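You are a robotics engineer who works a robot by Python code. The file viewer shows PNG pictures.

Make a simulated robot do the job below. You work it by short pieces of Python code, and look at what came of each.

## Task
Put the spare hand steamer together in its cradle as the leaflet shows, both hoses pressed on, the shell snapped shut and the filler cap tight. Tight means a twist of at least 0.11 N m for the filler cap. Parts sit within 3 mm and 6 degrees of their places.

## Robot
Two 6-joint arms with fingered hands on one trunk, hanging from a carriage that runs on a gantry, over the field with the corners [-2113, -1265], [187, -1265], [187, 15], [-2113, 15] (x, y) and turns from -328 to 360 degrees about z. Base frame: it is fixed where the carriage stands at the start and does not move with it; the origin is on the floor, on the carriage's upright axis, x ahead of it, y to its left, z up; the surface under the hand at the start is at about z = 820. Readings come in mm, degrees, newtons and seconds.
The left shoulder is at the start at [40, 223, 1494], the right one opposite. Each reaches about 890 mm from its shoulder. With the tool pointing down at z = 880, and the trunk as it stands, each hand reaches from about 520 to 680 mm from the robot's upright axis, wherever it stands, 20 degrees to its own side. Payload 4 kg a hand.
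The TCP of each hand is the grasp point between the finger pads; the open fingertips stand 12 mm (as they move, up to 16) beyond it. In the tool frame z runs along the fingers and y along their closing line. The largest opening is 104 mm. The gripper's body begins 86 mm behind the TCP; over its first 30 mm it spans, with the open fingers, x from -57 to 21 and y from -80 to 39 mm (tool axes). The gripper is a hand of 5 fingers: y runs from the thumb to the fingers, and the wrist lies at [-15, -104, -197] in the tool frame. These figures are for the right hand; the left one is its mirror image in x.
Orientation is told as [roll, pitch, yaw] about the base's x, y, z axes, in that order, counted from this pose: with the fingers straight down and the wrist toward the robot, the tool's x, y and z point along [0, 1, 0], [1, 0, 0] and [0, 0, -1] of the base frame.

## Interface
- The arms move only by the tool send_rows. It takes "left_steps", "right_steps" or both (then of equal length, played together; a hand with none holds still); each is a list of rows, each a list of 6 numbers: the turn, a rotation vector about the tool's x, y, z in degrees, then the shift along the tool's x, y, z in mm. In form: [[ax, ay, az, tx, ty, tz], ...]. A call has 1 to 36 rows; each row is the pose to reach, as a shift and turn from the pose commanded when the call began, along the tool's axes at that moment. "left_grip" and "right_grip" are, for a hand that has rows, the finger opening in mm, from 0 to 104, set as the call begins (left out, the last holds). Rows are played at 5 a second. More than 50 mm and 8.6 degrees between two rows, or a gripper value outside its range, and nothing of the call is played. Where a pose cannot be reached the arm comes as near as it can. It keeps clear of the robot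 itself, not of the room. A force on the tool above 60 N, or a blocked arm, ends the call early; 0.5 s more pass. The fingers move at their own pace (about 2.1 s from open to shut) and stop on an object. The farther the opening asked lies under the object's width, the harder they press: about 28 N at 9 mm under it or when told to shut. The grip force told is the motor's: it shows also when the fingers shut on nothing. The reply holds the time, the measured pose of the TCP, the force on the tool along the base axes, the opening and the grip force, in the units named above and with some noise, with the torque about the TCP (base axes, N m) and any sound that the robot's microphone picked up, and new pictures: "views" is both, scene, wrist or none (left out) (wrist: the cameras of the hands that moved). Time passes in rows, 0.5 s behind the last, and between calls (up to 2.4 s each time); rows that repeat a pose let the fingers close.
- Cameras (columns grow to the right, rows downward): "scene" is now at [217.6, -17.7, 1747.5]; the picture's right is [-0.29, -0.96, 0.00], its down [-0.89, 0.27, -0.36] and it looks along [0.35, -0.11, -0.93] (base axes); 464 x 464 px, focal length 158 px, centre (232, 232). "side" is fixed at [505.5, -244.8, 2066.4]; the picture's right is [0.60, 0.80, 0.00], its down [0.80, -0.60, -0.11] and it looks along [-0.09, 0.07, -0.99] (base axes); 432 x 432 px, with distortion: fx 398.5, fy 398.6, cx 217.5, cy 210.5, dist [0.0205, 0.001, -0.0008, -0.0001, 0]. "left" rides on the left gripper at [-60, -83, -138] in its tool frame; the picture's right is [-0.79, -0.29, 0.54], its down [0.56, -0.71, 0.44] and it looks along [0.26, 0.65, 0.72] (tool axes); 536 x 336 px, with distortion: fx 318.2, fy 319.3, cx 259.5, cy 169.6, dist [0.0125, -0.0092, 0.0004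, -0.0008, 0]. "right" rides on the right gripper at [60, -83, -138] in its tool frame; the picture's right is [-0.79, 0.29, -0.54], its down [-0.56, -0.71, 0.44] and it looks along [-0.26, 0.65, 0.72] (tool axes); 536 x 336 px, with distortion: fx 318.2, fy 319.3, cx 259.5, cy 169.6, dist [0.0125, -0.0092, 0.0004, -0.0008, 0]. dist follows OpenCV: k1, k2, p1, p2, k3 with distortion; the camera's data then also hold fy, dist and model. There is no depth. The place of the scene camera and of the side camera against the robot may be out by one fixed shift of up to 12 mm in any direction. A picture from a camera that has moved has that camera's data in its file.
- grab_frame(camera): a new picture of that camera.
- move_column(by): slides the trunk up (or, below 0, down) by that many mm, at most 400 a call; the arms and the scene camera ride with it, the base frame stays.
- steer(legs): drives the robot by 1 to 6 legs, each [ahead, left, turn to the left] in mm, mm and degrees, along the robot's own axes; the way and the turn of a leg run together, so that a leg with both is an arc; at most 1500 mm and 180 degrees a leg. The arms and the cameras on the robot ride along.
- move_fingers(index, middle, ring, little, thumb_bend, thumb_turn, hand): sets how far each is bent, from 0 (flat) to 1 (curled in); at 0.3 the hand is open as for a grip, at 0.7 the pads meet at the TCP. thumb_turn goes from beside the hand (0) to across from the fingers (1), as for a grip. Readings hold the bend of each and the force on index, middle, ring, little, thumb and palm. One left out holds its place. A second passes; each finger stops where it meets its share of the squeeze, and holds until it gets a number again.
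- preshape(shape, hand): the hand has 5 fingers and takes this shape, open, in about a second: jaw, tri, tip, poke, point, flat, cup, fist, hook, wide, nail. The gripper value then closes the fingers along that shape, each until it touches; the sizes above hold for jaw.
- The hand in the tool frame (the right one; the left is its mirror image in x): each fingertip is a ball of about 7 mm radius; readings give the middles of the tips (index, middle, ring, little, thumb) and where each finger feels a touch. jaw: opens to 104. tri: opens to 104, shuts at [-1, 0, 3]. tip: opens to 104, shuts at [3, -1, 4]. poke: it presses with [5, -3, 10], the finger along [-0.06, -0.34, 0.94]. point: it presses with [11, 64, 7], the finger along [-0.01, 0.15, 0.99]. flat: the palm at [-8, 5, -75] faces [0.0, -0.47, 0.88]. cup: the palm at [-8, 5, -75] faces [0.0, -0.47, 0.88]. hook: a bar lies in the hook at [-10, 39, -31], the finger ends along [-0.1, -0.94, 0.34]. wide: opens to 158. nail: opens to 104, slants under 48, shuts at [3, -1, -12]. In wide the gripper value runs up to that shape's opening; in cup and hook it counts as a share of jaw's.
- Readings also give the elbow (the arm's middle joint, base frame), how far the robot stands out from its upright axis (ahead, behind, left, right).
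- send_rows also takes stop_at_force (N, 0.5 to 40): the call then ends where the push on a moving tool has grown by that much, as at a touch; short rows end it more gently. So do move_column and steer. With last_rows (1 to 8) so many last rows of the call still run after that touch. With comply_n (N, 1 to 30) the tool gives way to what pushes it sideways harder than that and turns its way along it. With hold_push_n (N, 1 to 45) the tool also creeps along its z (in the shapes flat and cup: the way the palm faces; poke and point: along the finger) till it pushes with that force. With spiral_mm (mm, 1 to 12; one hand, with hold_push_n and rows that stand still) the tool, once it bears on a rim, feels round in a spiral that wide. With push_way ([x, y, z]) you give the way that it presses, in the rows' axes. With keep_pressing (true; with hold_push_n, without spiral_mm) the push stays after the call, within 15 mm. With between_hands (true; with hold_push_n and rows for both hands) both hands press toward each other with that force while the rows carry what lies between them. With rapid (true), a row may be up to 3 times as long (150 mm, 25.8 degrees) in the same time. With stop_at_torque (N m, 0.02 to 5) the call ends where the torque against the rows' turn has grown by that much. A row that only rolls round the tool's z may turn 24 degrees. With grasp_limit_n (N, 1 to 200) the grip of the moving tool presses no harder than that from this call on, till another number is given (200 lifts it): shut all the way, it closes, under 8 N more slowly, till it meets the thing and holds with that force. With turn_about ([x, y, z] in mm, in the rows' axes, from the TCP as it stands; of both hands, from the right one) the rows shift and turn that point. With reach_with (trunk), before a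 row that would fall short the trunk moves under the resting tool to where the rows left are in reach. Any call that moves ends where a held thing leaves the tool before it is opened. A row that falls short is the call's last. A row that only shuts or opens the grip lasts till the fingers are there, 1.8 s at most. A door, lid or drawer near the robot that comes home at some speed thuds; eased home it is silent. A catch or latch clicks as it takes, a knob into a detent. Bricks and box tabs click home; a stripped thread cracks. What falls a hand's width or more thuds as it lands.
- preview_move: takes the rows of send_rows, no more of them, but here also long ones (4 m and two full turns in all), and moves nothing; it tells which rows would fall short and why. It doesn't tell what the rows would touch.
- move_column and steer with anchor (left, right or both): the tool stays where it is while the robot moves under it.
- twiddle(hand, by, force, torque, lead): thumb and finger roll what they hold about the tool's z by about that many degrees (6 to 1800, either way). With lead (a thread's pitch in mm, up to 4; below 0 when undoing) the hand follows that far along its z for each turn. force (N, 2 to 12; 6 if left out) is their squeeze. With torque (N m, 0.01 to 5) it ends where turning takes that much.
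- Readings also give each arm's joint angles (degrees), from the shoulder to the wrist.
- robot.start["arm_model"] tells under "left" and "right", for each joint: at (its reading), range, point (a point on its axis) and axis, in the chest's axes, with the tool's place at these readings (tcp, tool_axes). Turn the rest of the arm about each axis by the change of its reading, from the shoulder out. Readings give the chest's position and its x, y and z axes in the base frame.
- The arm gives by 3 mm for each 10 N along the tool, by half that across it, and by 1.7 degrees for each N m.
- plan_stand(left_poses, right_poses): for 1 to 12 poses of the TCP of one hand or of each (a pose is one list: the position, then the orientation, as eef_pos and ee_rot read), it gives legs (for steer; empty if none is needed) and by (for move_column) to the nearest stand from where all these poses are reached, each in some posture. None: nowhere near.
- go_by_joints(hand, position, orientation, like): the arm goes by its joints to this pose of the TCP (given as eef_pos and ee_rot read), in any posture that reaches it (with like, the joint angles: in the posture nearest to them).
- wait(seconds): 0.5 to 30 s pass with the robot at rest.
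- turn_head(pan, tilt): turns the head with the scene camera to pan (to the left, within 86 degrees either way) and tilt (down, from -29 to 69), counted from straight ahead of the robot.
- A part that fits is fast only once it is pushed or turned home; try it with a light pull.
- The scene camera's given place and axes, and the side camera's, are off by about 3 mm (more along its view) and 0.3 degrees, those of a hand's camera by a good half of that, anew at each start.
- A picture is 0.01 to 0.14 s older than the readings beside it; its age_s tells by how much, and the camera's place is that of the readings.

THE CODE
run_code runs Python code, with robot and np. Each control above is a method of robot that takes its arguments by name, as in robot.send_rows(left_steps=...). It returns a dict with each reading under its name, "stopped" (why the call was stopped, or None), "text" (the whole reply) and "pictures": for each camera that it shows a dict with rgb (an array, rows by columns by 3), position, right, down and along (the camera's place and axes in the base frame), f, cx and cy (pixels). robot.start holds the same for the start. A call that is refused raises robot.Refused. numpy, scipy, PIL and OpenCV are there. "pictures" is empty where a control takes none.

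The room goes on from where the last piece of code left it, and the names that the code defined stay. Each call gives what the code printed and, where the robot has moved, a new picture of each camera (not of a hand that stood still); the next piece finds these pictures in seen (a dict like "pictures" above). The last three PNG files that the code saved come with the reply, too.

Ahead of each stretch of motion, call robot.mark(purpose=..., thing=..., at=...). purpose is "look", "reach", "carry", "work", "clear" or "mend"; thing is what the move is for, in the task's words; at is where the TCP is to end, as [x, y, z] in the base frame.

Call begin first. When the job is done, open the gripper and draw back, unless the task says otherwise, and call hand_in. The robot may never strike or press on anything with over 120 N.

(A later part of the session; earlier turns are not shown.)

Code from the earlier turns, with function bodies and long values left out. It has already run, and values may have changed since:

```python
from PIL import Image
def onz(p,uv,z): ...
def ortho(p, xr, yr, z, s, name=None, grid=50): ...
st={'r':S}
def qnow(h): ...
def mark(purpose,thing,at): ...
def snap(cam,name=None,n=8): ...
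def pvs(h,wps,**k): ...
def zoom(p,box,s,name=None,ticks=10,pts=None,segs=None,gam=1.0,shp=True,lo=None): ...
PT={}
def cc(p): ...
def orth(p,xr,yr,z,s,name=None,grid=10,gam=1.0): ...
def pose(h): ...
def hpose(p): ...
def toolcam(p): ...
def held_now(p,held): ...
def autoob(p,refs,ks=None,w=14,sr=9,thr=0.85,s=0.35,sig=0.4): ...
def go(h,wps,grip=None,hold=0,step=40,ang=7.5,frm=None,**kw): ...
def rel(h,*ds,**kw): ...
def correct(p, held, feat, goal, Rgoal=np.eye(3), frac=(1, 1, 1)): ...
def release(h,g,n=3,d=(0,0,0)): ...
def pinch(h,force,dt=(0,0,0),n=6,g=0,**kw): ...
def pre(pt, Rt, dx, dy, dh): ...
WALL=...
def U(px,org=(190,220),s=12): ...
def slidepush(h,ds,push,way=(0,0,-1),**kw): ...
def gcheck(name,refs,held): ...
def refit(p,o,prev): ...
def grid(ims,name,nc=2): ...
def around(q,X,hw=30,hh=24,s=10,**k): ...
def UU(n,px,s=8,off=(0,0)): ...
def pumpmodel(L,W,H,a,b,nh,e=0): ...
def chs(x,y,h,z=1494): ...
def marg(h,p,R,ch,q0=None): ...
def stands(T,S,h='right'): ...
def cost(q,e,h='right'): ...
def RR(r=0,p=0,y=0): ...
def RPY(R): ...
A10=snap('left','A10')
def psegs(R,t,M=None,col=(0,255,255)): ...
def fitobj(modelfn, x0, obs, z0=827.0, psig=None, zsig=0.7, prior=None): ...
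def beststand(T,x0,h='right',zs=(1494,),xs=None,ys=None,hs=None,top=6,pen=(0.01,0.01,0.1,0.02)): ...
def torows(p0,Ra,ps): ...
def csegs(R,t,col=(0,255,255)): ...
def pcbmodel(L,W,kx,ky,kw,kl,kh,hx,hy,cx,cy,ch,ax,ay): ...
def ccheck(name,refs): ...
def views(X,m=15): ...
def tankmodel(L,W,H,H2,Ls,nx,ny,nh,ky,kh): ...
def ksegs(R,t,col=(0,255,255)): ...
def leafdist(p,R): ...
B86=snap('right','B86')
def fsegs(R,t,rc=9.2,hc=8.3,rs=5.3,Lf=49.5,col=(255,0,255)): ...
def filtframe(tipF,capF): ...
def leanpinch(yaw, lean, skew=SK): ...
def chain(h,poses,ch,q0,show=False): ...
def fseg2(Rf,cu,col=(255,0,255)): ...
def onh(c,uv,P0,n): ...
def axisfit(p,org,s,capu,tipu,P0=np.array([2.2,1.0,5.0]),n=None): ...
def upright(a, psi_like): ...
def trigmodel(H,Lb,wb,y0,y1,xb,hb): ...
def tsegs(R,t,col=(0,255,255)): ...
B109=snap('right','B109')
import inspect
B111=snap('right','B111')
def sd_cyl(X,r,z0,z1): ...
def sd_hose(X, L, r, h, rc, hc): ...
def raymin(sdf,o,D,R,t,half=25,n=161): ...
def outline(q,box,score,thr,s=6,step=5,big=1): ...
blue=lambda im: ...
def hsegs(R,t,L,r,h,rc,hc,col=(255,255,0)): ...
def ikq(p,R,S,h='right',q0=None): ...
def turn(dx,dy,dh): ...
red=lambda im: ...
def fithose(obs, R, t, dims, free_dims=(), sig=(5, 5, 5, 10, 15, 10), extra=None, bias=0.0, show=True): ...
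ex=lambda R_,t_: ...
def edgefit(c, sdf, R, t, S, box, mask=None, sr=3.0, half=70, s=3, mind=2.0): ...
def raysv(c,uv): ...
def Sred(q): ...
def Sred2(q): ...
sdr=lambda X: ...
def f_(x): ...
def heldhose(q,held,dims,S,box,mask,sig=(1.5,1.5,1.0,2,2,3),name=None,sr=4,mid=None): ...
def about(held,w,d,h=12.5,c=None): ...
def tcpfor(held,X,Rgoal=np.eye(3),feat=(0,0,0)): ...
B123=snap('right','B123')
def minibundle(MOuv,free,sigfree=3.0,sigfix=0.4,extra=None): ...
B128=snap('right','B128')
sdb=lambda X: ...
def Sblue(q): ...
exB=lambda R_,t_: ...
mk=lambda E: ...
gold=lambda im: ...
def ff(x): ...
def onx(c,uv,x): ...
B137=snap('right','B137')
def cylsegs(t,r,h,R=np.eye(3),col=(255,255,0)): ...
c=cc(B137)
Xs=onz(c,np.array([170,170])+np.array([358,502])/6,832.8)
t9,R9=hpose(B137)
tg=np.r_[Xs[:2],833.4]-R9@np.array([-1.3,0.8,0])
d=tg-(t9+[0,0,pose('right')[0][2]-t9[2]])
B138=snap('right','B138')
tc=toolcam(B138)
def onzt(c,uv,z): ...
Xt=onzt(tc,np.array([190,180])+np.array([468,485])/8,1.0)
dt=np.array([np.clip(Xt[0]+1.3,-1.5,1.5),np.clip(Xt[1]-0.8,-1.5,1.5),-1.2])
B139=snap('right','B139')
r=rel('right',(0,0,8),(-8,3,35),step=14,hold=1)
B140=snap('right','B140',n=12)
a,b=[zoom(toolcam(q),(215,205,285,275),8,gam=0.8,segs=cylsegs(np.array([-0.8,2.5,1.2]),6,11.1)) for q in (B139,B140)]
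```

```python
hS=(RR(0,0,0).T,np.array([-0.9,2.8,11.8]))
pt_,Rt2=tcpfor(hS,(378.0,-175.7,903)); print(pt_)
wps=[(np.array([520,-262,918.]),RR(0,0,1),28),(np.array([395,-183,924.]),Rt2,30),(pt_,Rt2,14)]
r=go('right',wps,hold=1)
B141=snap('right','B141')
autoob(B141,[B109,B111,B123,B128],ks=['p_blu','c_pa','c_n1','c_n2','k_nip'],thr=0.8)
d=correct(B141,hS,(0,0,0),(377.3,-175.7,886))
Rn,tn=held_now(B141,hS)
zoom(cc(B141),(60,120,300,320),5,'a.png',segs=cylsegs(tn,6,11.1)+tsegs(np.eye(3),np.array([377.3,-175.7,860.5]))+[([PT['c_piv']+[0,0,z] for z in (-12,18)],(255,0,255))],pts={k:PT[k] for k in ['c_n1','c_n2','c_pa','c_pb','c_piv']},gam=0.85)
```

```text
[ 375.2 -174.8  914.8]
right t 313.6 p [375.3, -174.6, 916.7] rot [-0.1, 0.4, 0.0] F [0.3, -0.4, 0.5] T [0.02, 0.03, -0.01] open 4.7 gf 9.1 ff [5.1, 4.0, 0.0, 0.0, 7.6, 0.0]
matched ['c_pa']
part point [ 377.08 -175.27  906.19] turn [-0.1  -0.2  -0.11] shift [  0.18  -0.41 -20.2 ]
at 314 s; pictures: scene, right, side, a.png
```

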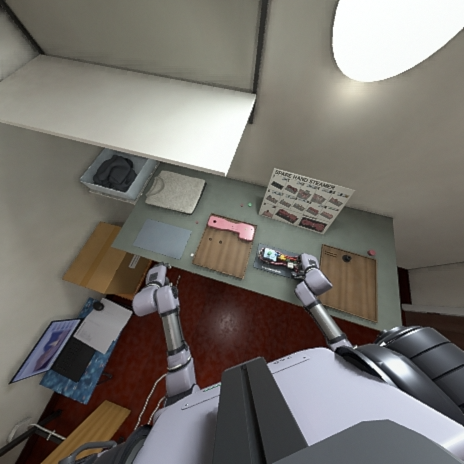

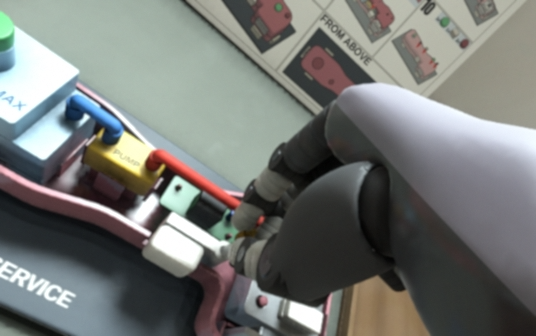

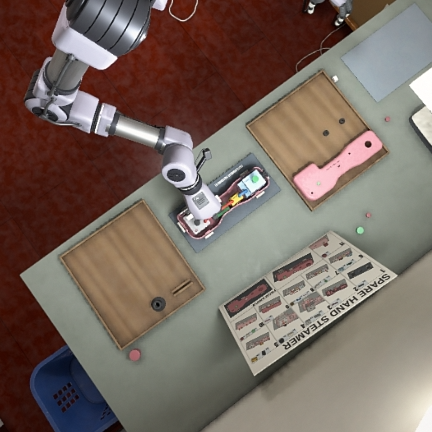

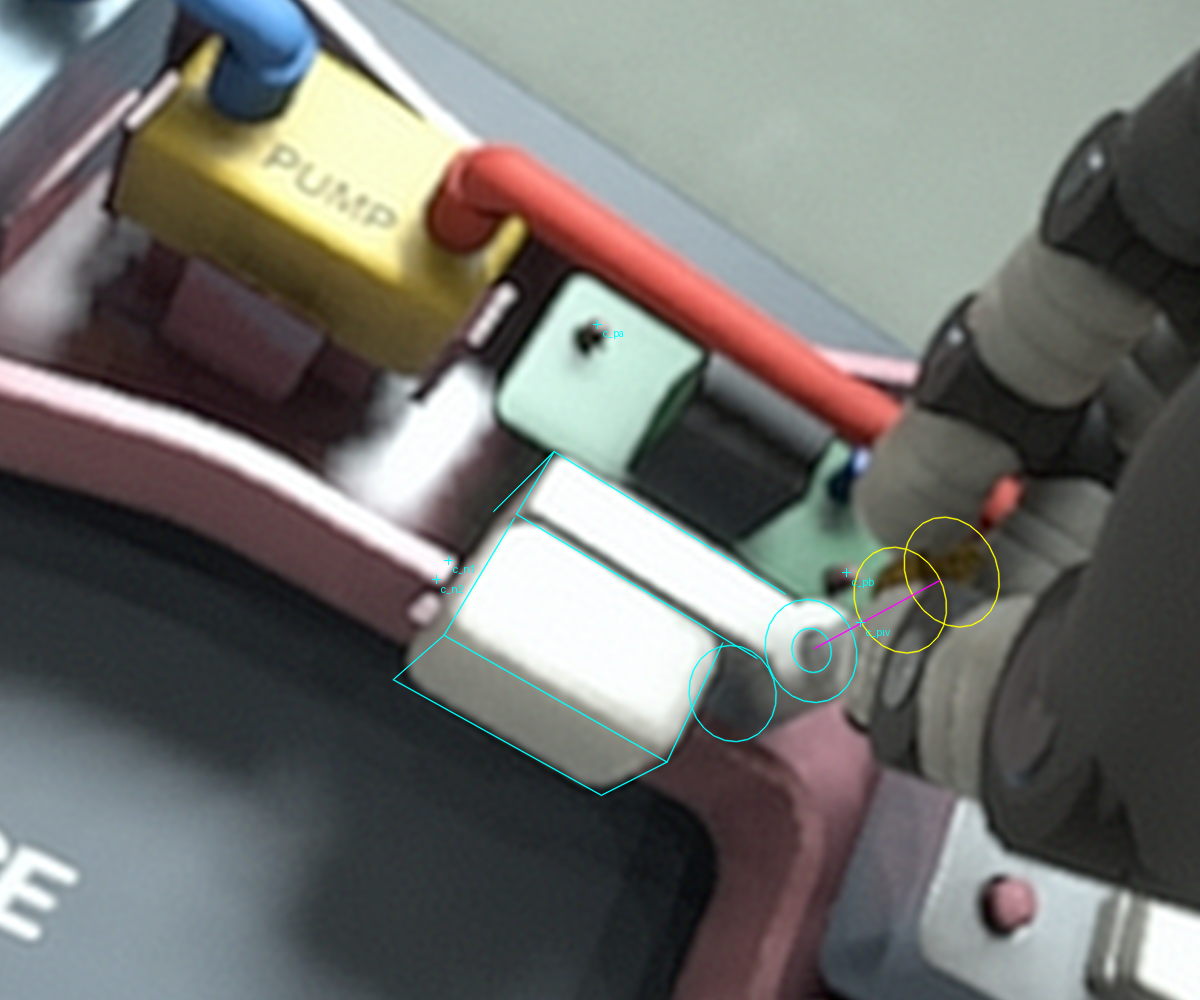

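```python
r=rel('right',(0.1,-0.4,-5),(0.1,-0.4,-20.5),step=3.5,stop_at_force=2)
B142=snap('right','B142')
autoob(B142,[B141,B111,B123,B128],ks=['c_pa','c_n1','c_n2'],thr=0.8)
d=correct(B142,hS,(0,0,0),(377.3,-175.7,883.5))
Rn,tn=held_now(B142,hS)
zoom(cc(B142),(120,150,300,320),6,'a.png',segs=cylsegs(tn,6,11.1)+tsegs(np.eye(3),np.array([377.3,-175.7,860.5]))+[([PT['c_piv']+[0,0,z] for z in (-12,0)],(255,0,255))],pts={k:PT[k] for k in ['c_n1','c_n2','c_pa','c_piv']},gam=0.85)
```

```text
STOPPED: stopped in row 7 (right hand): the force on the tool changed by as much as was asked; the commanded pose now l
right t 315.6 p [376.3, -174.4, 900.2] rot [0.0, 0.4, 0.1] F [-1.0, 1.0, 1.2] T [0.02, -0.03, 0.02] open 4.7 gf 8.8 ff [5.1, 5.0, 0.0, 0.0, 7.5, 0.0]
matched ['c_pa']
part point [ 379.06 -174.9   887.86] turn [-0.05 -0.26 -0.05] shift [-1.81 -0.79 -4.37]
at 316 s; pictures: scene, right, side, a.png
```

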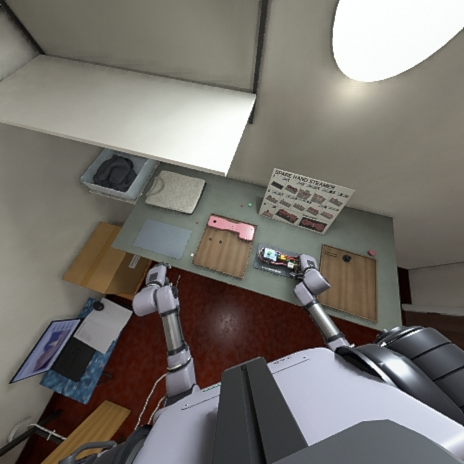

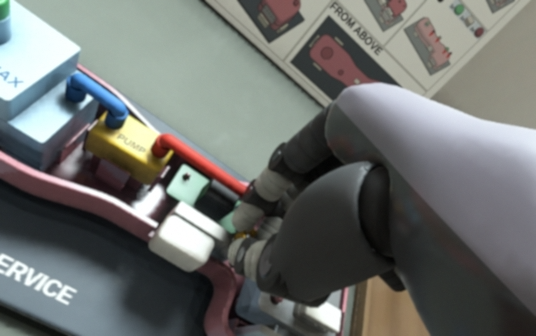

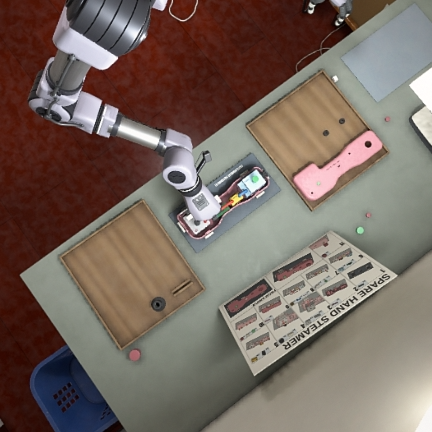

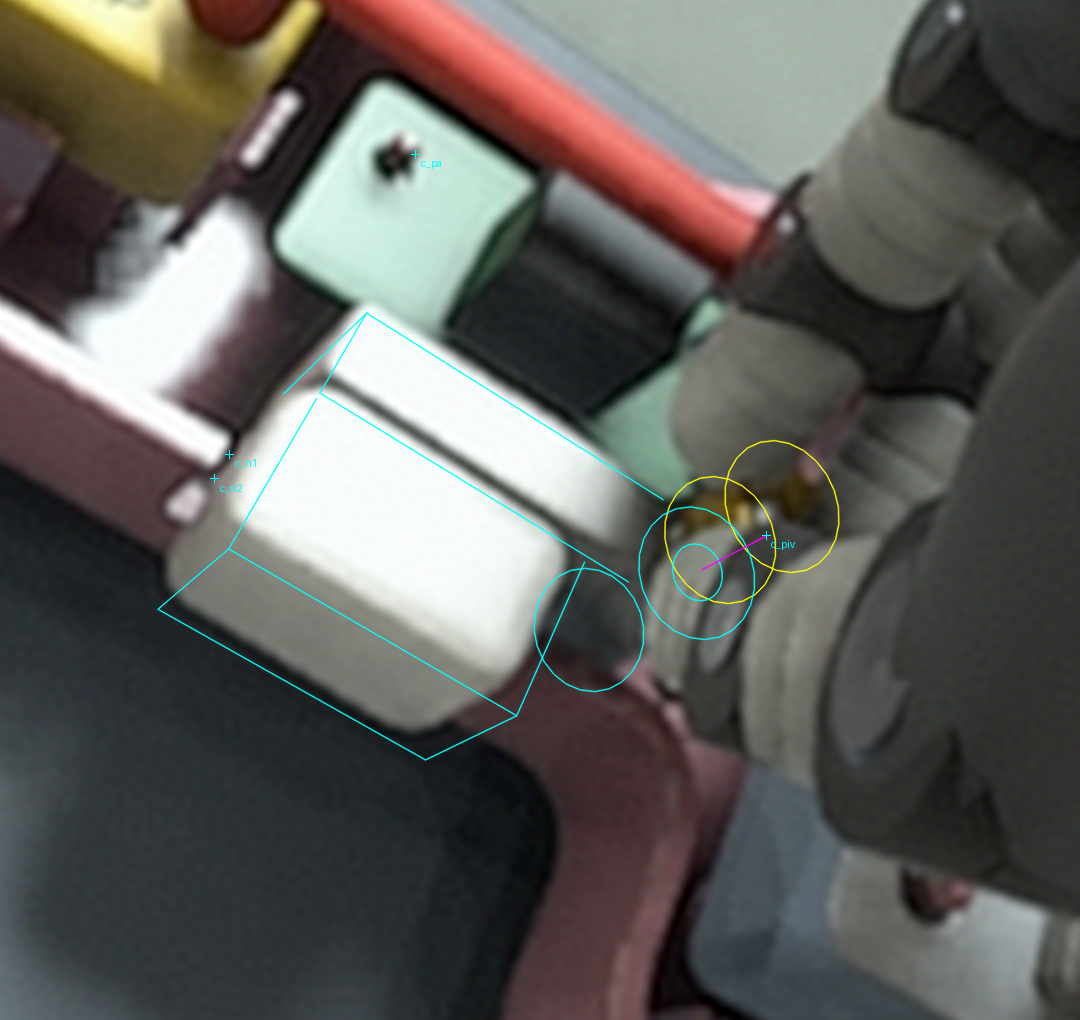

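```python
mark('clear','spring',(375,-175,930))
r=release('right',12.5,n=4,d=(-0.8,0,0.5))
r=rel('right',(0,0,8),(0,0,30),step=14,hold=1)
B143=snap('right','B143')
autoob(B143,[B141,B111,B123,B128],ks=['c_pa','c_n1','c_n2','c_pb'],thr=0.8)
zoom(cc(B143),(100,160,280,330),6,'a.png',segs=cylsegs(np.array([377.3,-175.7,883.5]),6,11.1),pts={k:PT[k] for k in ['c_n1','c_n2','c_pa','c_piv']},gam=0.85)
```

```text
right t 317.6 p [373.9, -174.7, 901.5] rot [0.0, 0.4, 0.0] F [-0.6, -0.3, 0.6] T [0.02, -0.02, 0.0] open 12.4 gf 0.2 ff [0.1, 1.7, 0.0, 0.0, 0.0, 0.1]
right t 318.8 p [372.4, -174.4, 931.5] rot [0.0, 0.4, 0.0] F [0.0, -0.3, -0.4] T [0.01, -0.02, -0.02] open 13.1 gf 0.1 ff [0.0, 0.0, 0.1, 0.1, 0.0, 0.1]
matched ['c_pa']
at 319 s; pictures: scene, right, side, a.png
```

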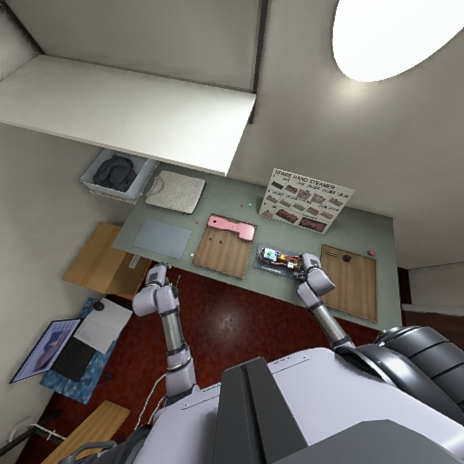

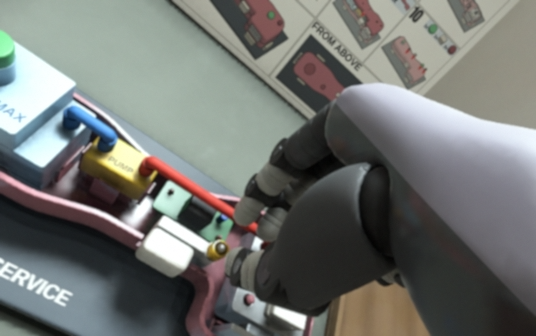

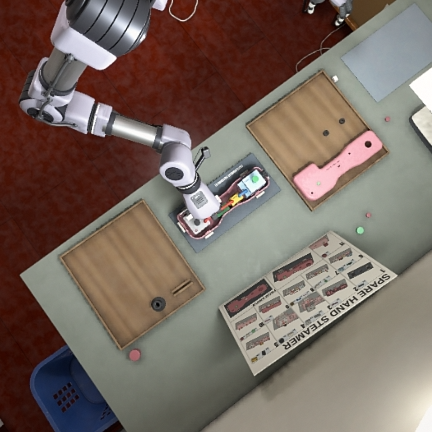

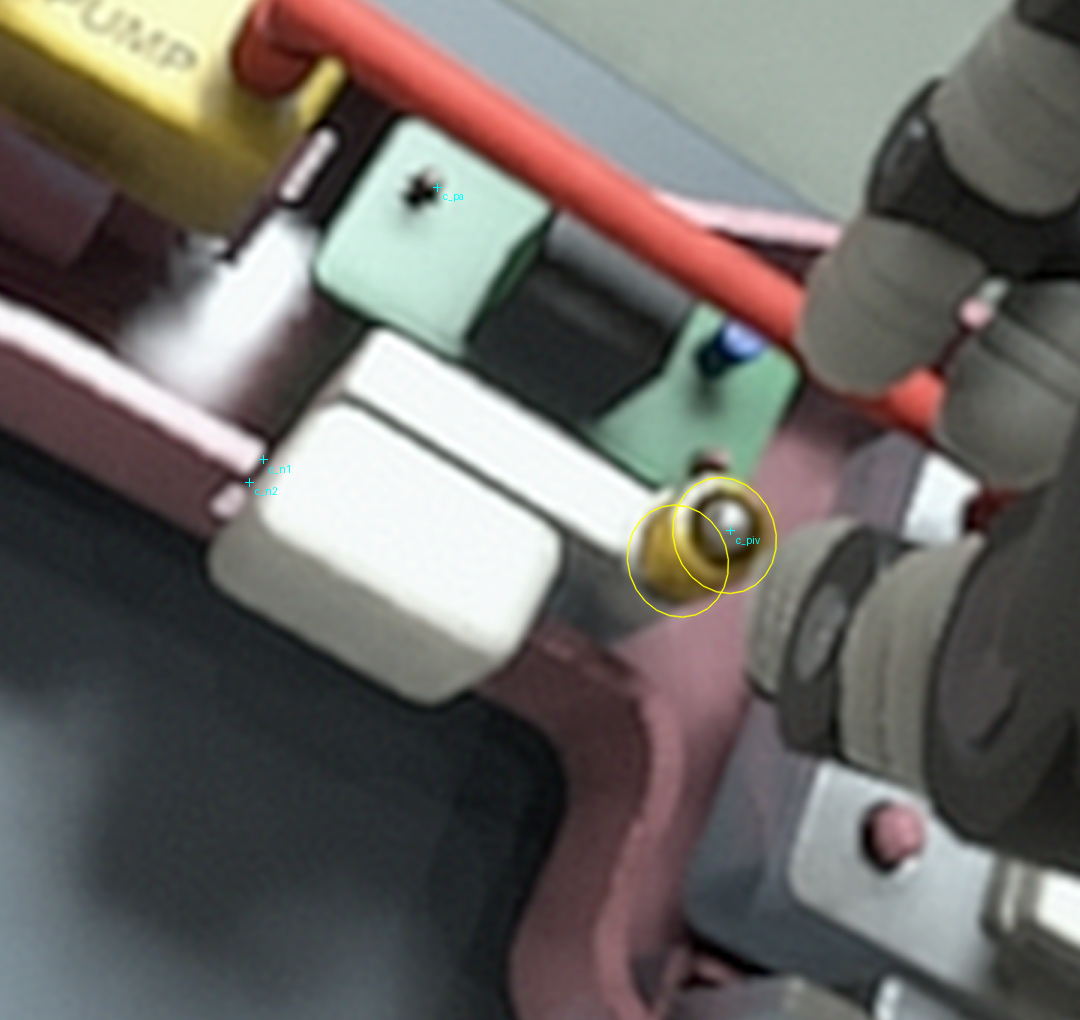

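```python
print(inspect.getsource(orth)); print(type(WALL), np.round(WALL,1).tolist() if not isinstance(WALL,dict) else WALL)
views((508,330,858),m=5); print(); views((500,120,858),m=5); print(); views((505,230,858),m=5)
```

```text
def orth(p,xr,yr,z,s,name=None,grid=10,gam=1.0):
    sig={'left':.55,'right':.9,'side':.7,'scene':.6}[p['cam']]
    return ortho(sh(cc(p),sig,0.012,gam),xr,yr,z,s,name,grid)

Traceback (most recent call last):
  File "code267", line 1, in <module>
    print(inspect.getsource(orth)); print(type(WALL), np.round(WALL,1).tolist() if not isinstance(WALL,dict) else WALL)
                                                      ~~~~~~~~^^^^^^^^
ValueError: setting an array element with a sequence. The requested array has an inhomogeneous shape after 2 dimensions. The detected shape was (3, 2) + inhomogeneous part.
at 319 s; pictures: none, as the robot has not moved
```

```python
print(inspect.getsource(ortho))
views((508,330,858),m=5); print(); views((500,120,858),m=5); print(); views((505,230,858),m=5)
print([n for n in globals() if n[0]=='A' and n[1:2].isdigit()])
for w in WALL: print(np.round(np.array(w[0]),1).tolist())
```

```text
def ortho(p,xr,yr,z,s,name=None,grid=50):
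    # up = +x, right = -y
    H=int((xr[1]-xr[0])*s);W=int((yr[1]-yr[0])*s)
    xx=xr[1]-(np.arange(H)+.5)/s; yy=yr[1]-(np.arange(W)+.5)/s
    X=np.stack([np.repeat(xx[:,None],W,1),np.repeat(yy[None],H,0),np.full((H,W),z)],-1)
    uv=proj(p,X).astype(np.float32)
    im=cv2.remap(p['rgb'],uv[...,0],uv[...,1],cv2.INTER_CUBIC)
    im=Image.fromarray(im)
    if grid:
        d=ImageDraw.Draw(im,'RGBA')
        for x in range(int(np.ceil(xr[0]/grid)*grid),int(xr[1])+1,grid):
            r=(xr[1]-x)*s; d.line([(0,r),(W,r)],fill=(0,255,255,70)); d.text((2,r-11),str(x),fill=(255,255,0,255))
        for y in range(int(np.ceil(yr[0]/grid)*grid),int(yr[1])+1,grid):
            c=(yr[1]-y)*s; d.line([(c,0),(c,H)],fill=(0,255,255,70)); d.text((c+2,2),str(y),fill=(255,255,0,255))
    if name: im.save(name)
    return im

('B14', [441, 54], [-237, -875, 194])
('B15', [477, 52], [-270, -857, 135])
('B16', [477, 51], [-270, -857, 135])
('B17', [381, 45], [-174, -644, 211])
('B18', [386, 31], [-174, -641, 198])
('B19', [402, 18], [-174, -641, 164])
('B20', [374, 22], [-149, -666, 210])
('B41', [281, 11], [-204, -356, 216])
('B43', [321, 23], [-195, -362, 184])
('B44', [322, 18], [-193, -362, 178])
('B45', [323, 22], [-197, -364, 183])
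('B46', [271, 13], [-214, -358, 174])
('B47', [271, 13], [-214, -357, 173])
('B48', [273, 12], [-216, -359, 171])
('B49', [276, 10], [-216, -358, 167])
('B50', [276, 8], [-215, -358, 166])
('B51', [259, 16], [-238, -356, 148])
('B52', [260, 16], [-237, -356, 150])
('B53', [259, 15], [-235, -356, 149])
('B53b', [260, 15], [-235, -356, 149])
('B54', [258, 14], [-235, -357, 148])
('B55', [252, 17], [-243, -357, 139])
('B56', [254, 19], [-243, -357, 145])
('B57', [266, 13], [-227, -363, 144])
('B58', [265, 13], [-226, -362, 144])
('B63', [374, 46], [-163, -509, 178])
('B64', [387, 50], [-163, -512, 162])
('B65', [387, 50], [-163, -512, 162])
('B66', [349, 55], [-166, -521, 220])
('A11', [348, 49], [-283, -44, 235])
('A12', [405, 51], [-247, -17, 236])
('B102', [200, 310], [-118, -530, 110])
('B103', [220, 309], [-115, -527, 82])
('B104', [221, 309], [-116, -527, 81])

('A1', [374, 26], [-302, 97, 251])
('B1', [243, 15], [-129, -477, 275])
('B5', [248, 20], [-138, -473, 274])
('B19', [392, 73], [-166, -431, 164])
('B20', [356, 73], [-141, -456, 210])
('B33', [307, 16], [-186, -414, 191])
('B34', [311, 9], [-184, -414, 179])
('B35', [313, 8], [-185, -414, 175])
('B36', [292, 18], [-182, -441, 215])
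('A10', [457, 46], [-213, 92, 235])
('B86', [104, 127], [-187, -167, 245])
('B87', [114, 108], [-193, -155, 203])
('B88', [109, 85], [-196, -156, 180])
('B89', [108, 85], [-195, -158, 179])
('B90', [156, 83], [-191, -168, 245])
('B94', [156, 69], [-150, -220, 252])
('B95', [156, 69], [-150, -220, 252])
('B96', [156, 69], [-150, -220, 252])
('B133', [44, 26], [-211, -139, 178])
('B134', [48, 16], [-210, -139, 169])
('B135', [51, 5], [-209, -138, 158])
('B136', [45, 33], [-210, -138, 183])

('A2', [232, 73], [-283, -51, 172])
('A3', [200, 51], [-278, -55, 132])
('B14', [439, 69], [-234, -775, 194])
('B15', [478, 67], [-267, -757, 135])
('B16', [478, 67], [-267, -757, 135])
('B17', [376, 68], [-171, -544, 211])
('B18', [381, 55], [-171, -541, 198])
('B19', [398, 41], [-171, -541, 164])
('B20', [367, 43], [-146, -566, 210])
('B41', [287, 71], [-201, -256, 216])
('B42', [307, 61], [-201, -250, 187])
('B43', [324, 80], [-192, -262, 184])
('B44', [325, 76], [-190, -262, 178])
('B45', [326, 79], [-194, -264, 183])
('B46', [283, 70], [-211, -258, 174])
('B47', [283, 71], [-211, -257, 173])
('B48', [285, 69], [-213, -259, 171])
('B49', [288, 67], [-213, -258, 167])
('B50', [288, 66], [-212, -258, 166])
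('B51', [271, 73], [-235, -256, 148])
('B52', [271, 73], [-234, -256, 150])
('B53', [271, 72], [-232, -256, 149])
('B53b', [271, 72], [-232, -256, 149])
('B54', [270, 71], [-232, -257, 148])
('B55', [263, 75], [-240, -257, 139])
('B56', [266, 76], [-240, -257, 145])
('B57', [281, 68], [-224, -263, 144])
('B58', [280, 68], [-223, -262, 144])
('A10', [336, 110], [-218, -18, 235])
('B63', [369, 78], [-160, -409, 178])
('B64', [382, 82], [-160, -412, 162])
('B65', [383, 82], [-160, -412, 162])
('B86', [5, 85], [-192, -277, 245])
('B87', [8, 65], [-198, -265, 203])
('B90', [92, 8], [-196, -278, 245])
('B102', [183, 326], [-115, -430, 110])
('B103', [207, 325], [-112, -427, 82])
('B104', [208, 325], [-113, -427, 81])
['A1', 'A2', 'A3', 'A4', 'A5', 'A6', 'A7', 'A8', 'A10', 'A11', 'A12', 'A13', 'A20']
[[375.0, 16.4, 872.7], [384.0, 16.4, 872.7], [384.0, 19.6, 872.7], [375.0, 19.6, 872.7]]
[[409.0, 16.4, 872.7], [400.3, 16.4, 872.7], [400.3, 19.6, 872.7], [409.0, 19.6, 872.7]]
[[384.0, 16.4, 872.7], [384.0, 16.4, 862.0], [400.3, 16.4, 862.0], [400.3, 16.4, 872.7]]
at 319 s; pictures: none, as the robot has not moved
```

```python
ims=[Image.fromarray(globals()[n]['rgb']).resize((804,504),Image.LANCZOS) for n in ['A10','A11','A12','B86','B43','B64']]
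grid(ims,'a.png')
S21=snap('side','S21',n=24)
a=orth(S21,(430,580),(60,400),850,3.4,grid=20); b=orth(S21,(314,464),(-297,43),872,3.4,grid=20)
grid([a,b],'b.png',1)
```

```text
at 319 s; pictures: a.png, b.png
```

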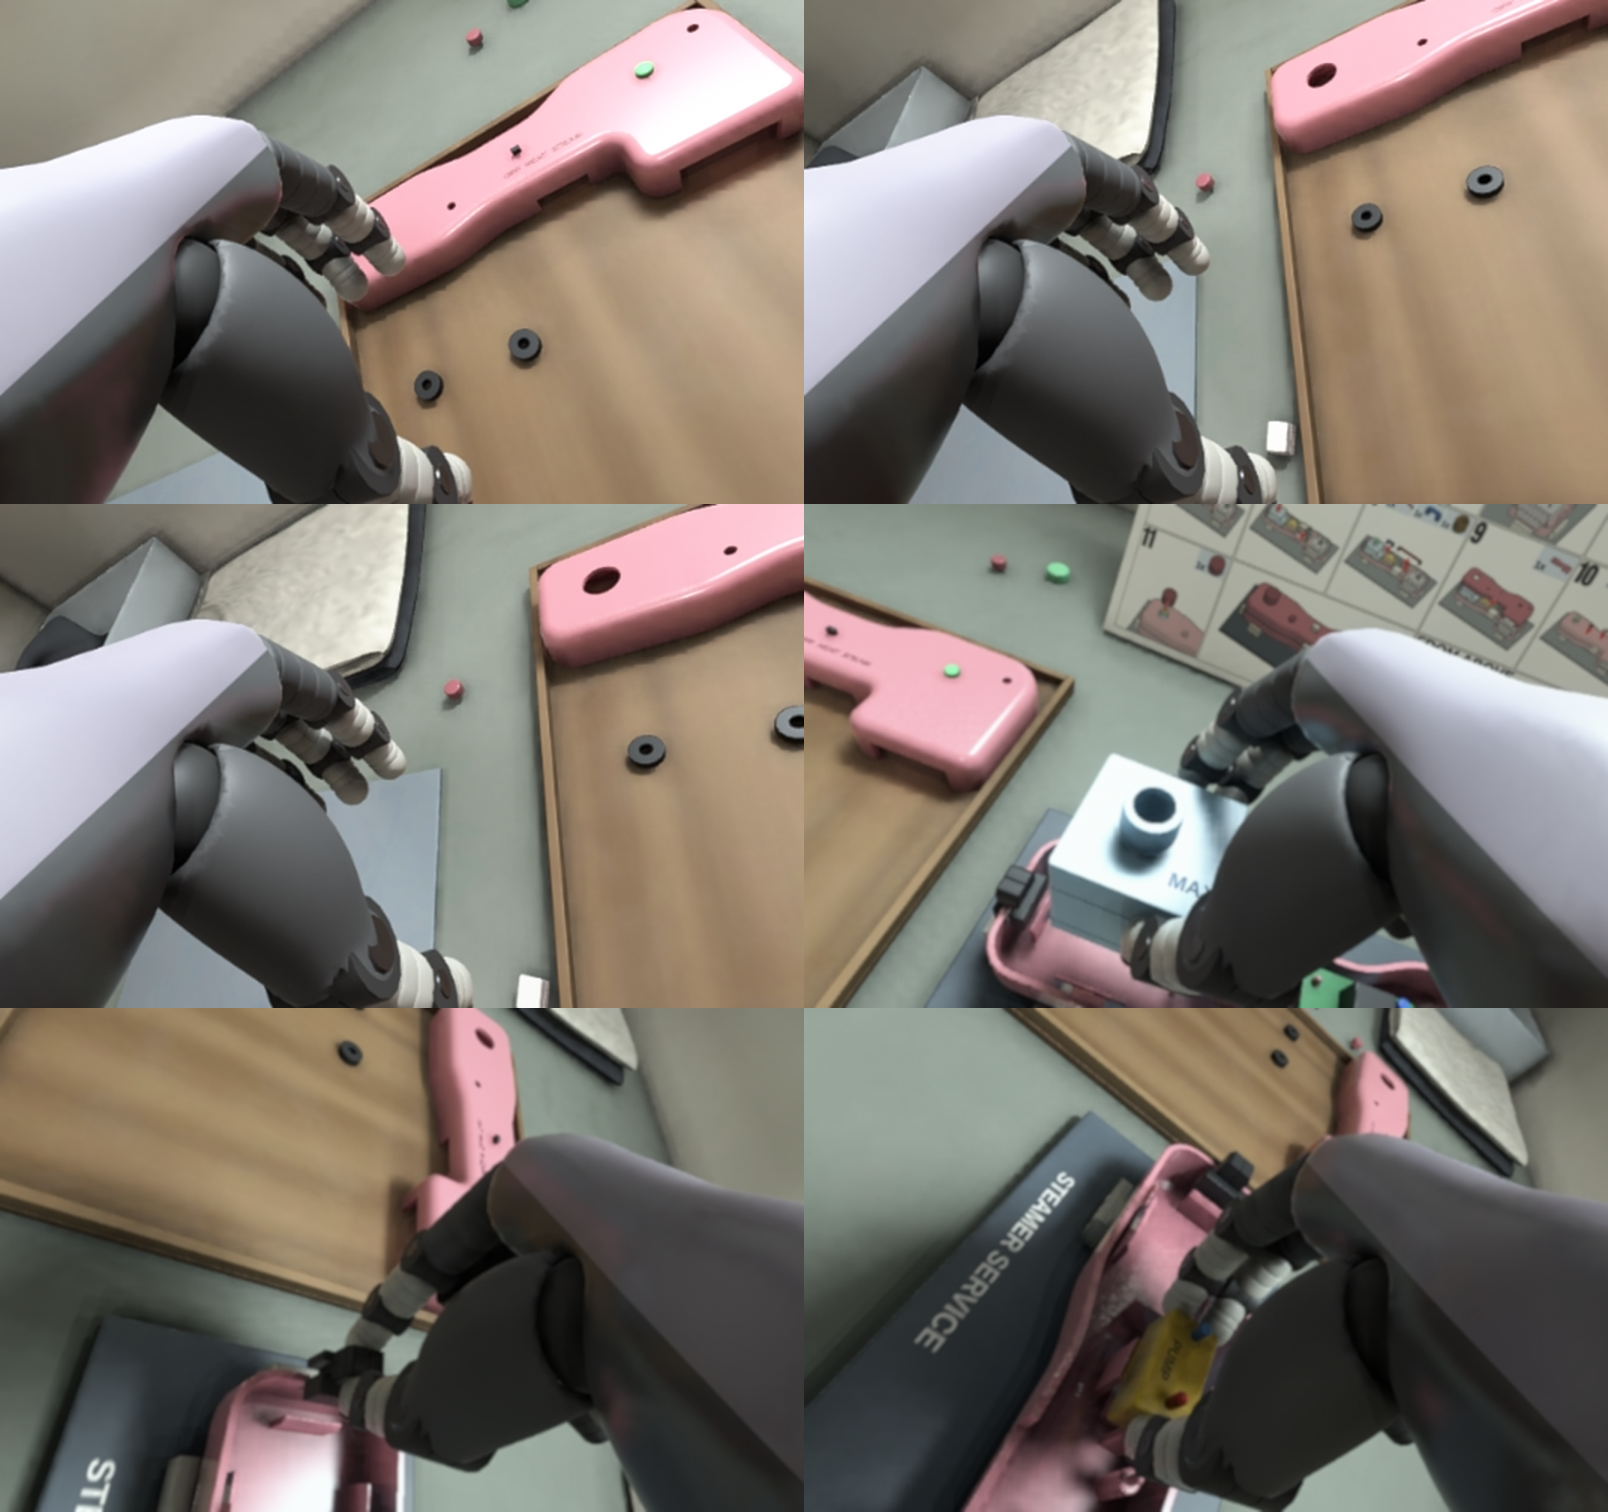

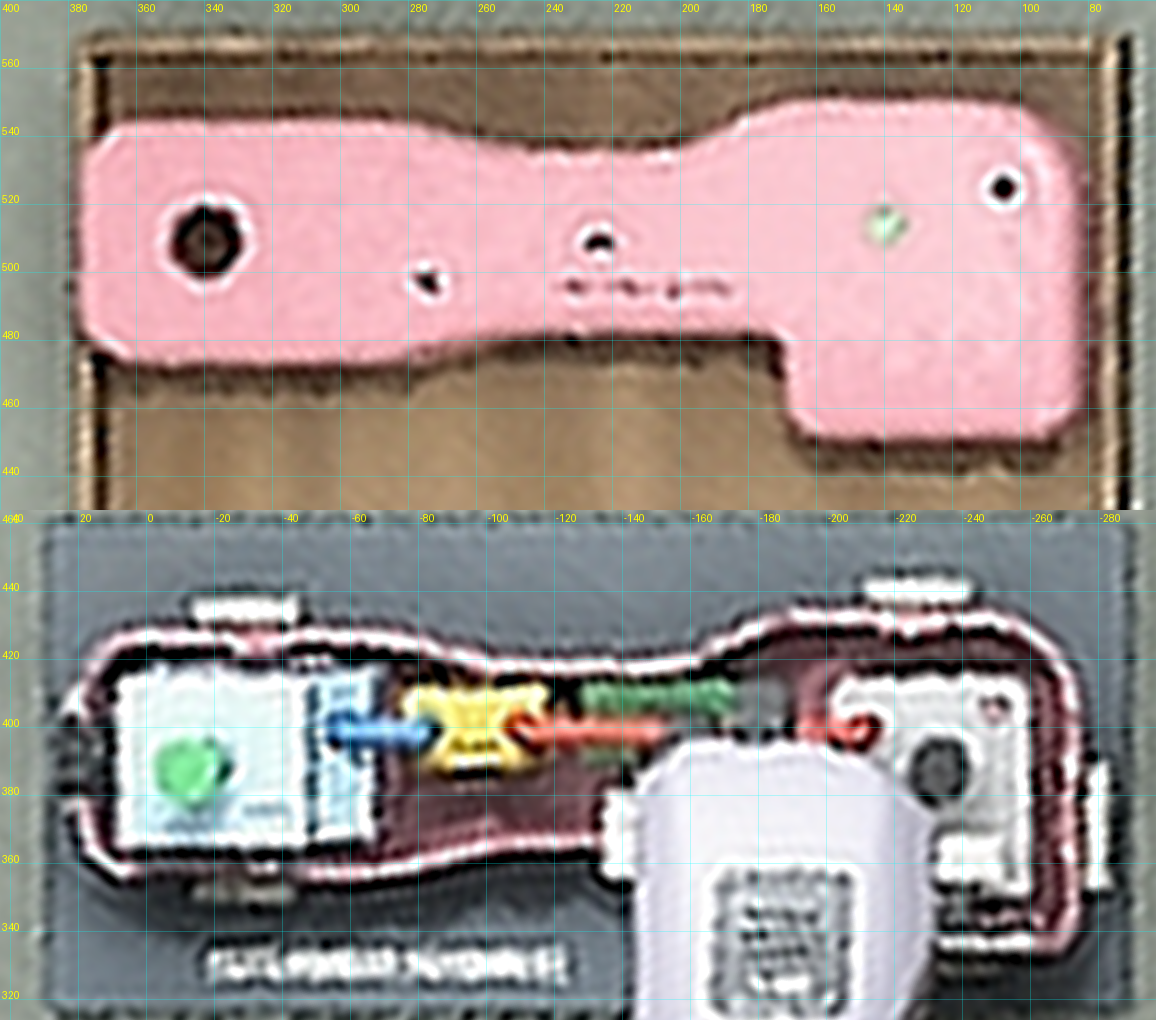

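```python
for S in [(-44,11,50),(-44,11,60),(-44,11,70),(-44,11,80),(0,11,60),(0,11,70),(0,11,80),(-100,11,60),(-100,11,70)]:
    q0=[-20,5,90,-30,-45,70]
    print(S,*ikq((508.5,238,842),RR(0,0,0),S,q0=q0),*ikq((508.5,238,930),RR(0,0,0),S,q0=q0),'| place',*ikq((392.3,-118,886),RR(0,0,0),S,q0=q0),*ikq((392.3,-118,945),RR(0,0,0),S,q0=q0))
print('left')
for S in [(-44,11,33.7),(-44,11,15),(-44,11,0),(-44,11,-10)]:
    print(S,*ikq((508.5,238,842),RR(0,0,0),S,h='left'))
print(qnow('right'),qnow('left'))
```

```text
(-44, 11, 50) [ 17.  -6.  44. -49. -47.  81.] 0.0 [ 12.  -8.  69. -41. -62.  64.] 0.0 | place [-44.  15. 102. -32. -44.  83.] 0.0 [-50.  20. 116. -27. -52.  81.] 0.0
(-44, 11, 60) [  9.   1.  56. -40. -52.  81.] 0.0 [  5.   1.  79. -33. -68.  69.] 0.0 | place [-54.  19. 102. -37. -43. 103.] 0.0 [-61.  25. 115. -33. -51. 103.] 0.0
(-44, 11, 70) [ -0.   9.  66. -31. -57.  86.] 0.0 [ -4.  11.  88. -25. -73.  77.] 0.0 | place [-62.  20. 100. -43. -43. 121.] 0.0 [-65.  21. 112. -37. -55. 114.] 20.8
(-44, 11, 80) [-10.  17.  73. -23. -60.  95.] 0.0 [-16.  22.  95. -16. -76.  91.] 0.0 | place [-65.  16.  95. -47. -45. 133.] 14.7 [-65.  14. 107. -41. -61. 120.] 50.4
(0, 11, 60) [  5.  -3.  62. -44. -54.  82.] 0.0 [  1.  -4.  83. -39. -68.  69.] 0.0 | place [-56.  12. 103. -44. -42. 103.] 0.0 [-63.  15. 116. -39. -49. 100.] 0.0
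(0, 11, 70) [ -3.   4.  70. -36. -59.  88.] 0.0 [ -7.   5.  91. -31. -74.  77.] 0.0 | place [-63.  12. 101. -50. -43. 120.] 0.0 [-65.  11. 113. -43. -54. 109.] 23.1
(0, 11, 80) [-12.  12.  77. -29. -63.  96.] 0.0 [-17.  16.  98. -22. -78.  89.] 0.0 | place [-65.   8.  96. -53. -46. 131.] 16.6 [-65.   5. 109. -46. -61. 116.] 50.9
(-100, 11, 60) [ 16.   6.  46. -36. -48.  81.] 0.0 [ 10.   7.  72. -27. -65.  68.] 0.0 | place [-50.  27.  99. -29. -44. 104.] 0.0 [-60.  37. 112. -25. -52. 109.] 0.0
(-100, 11, 70) [  5.  14.  58. -26. -53.  85.] 0.0 [ -0.  18.  81. -19. -69.  77.] 0.0 | place [-60.  29.  97. -35. -43. 124.] 0.0 [-65.  33. 109. -30. -55. 121.] 20.3
left
(-44, 11, 33.7) [ 44. -22.   6.  38. -12. -60.] 60.9
(-44, 11, 15) [ 33. -15.  21. -18. -19.   4.] 0.0
(-44, 11, 0) [ 16.  -4.  53.  -8. -32.   5.] 0.0
(-44, 11, -10) [  8.   4.  64.  -5. -35.  14.] 0.0
[-39.9  15.4 113.  -18.9 -47.3  56.1] [-17.7  -3.7 112.7  -2.4 -57.7  -1.5]
at 319 s; pictures: none, as the robot has not moved
```

```python
hd=st['r']['robot x, y, heading'][2]; dS=(0,-2,53-hd)
pp,Rp=pre((505,222,925),RR(0,0,0),*dS); print(pp,RPY(Rp),leafdist(pp,Rp))
wps=[(np.array([420,-130,955.]),RR(0,0,-5)),(pp,Rp)]
t_=pvs('right',wps); print(t_); assert 'every row' in t_
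mark('reach','upper shell',(508.5,236,844))
r=go('right',wps,grip=78)
B144=snap('right','B144')
r=turn(*dS)
B145=snap('right','B145')
zoom(cc(B144),(0,0,400,336),3,'a.png',pts={k:PT[k] for k in ['lens','uh1','uh2','ush']})
zoom(cc(B145),(0,0,400,336),3,'b.png',pts={k:PT[k] for k in ['lens','uh1','uh2','ush']})
```

```text
[544.22  30.63 925.  ] [  0.    0.  -19.3] [112, 110, 113, 117, 141, 151, 134, 234, 282]
every row is in reach
right t 320.9 p [544.7, 31.8, 924.5] rot [0.0, -0.1, -19.6] F [0.3, -1.0, -0.3] T [0.02, 0.0, 0.01] open 77.7 gf 0.1 ff [0.1, 0.0, 0.0, 0.1, 0.0, 0.0]
right t 322.4 p [504.5, 221.4, 926.6] rot [0.2, -0.1, -0.4] F [0.2, 0.5, 0.0] T [0.01, 0.01, 0.01] open 77.7 gf 0.1 ff [0.0, 0.1, 0.0, 0.0, 0.1, 0.1]
left t 322.4 p [-16.3, 463.7, 955.8] rot [-0.2, -0.3, 52.8] F [-0.3, -0.3, 0.2] T [-0.02, -0.02, 0.03] open 69.6 gf 0.0 ff [0.0, 0.1, 0.0, 0.0, 0.0, 0.0]
[-44.9, 9.2, 52.7] [-43.7, 9.1, 1494.0]
at 322 s; pictures: scene, right, left, side, a.png, b.png
```

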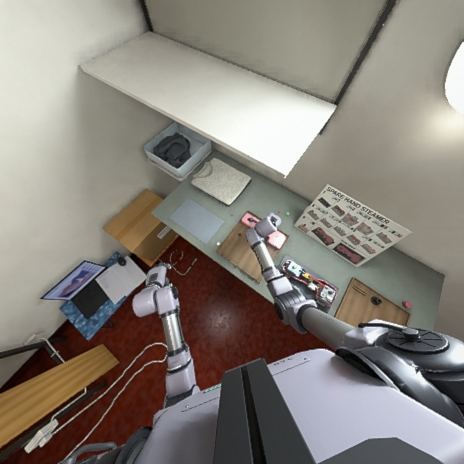

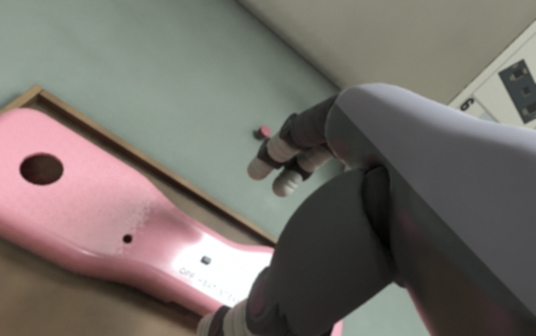

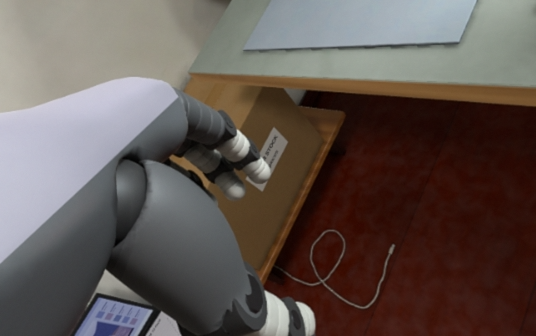

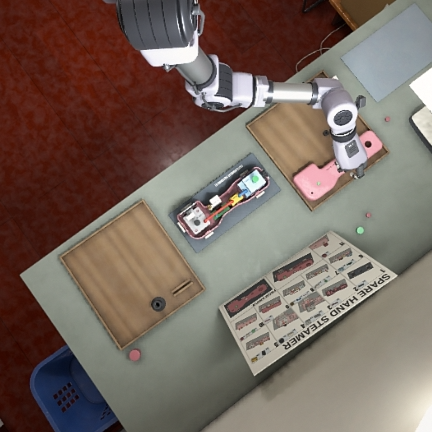

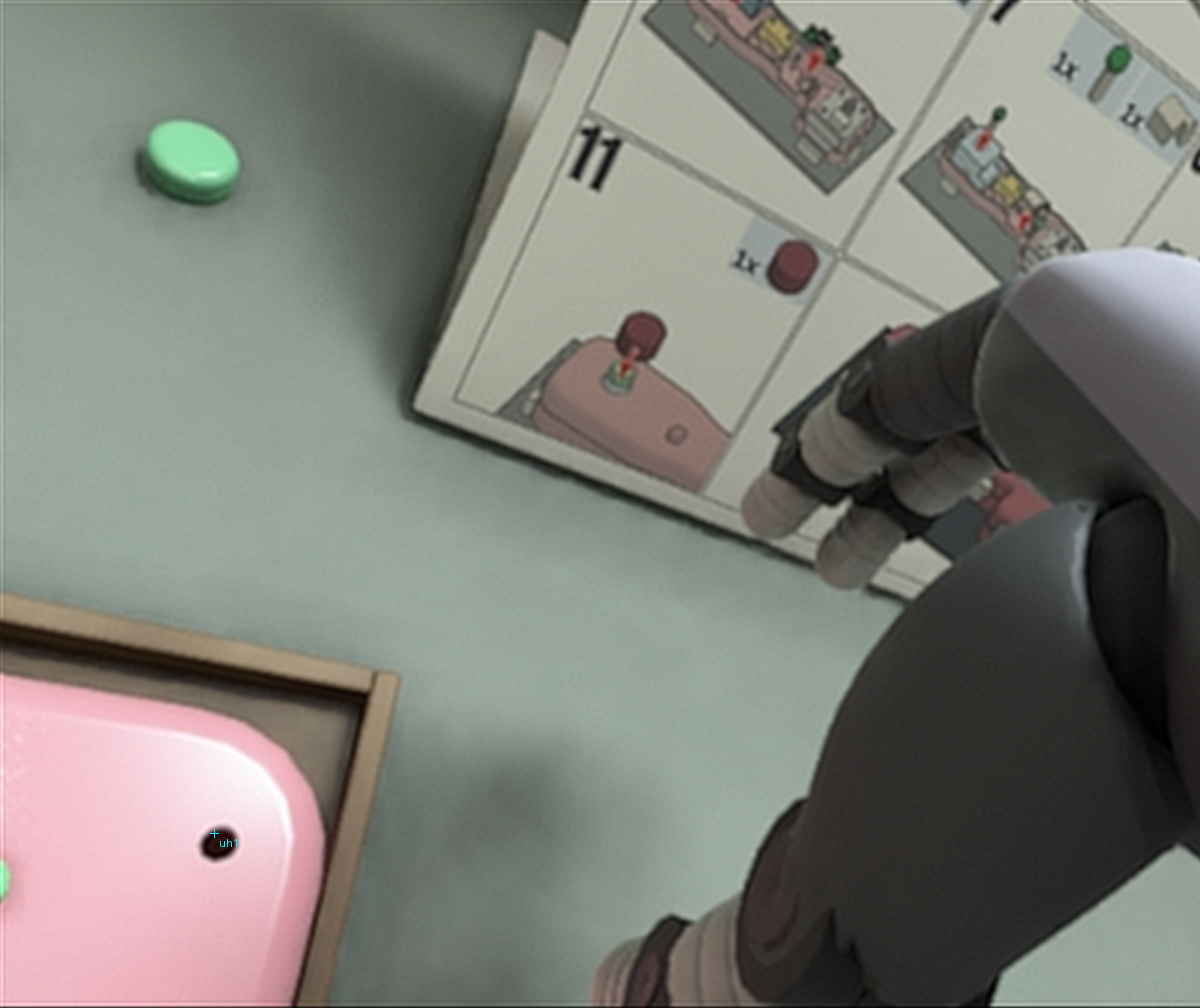

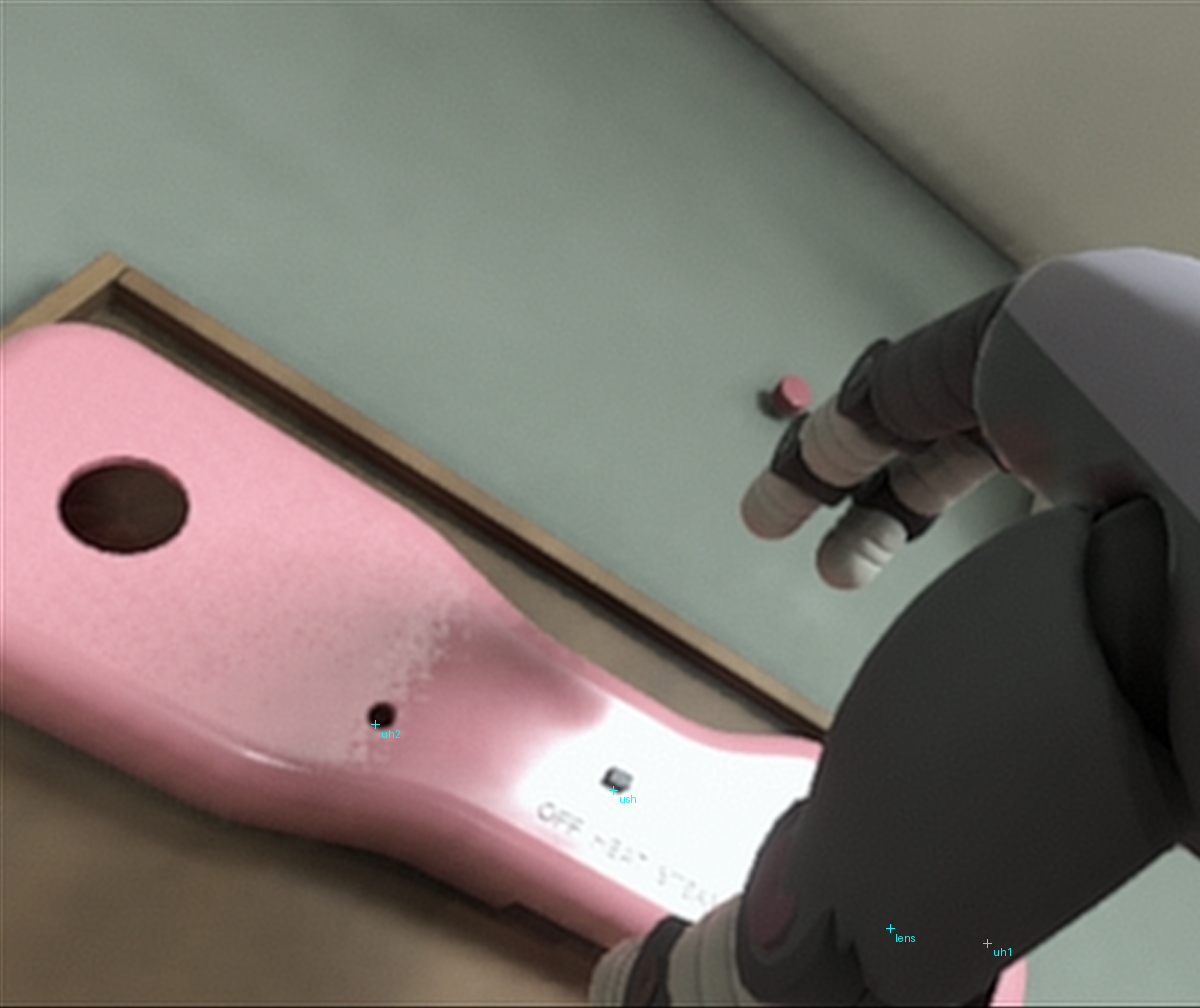

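```python
off=np.array([116.3,356.5,-44.7])
PT['uhB']=np.array([508.8,334.5,859.4]); PT['un1']=np.array([365.8,-133.6,872.7])+off; PT['un2']=np.array([365.8,-133.6,884])+off; PT['un3']=np.array([365.8,-167,884])+off; PT['un4']=np.array([365.8,-167,872.7])+off
PT['up1']=np.array([334.5,-199,872.7])+off; PT['up2']=np.array([334.5,-199,893])+off; PT['up3']=np.array([334.5,-262,893])+off; PT['up4']=np.array([334.5,-262,872.7])+off
UK=['uhB','uh2','ush','lens','uh1','un1','un2','un3','un4','up1','up2','up3','up4']
zoom(cc(A10),(280,0,536,160),6,'a.png',pts={k:PT[k] for k in UK})
zoom(cc(B86),(0,60,180,200),7,'b.png',pts={k:PT[k] for k in UK})
zoom(cc(B145),(0,130,260,336),5,'c.png',pts={k:PT[k] for k in UK},gam=0.8)
```

```text
at 322 s; pictures: a.png, b.png, c.png
```

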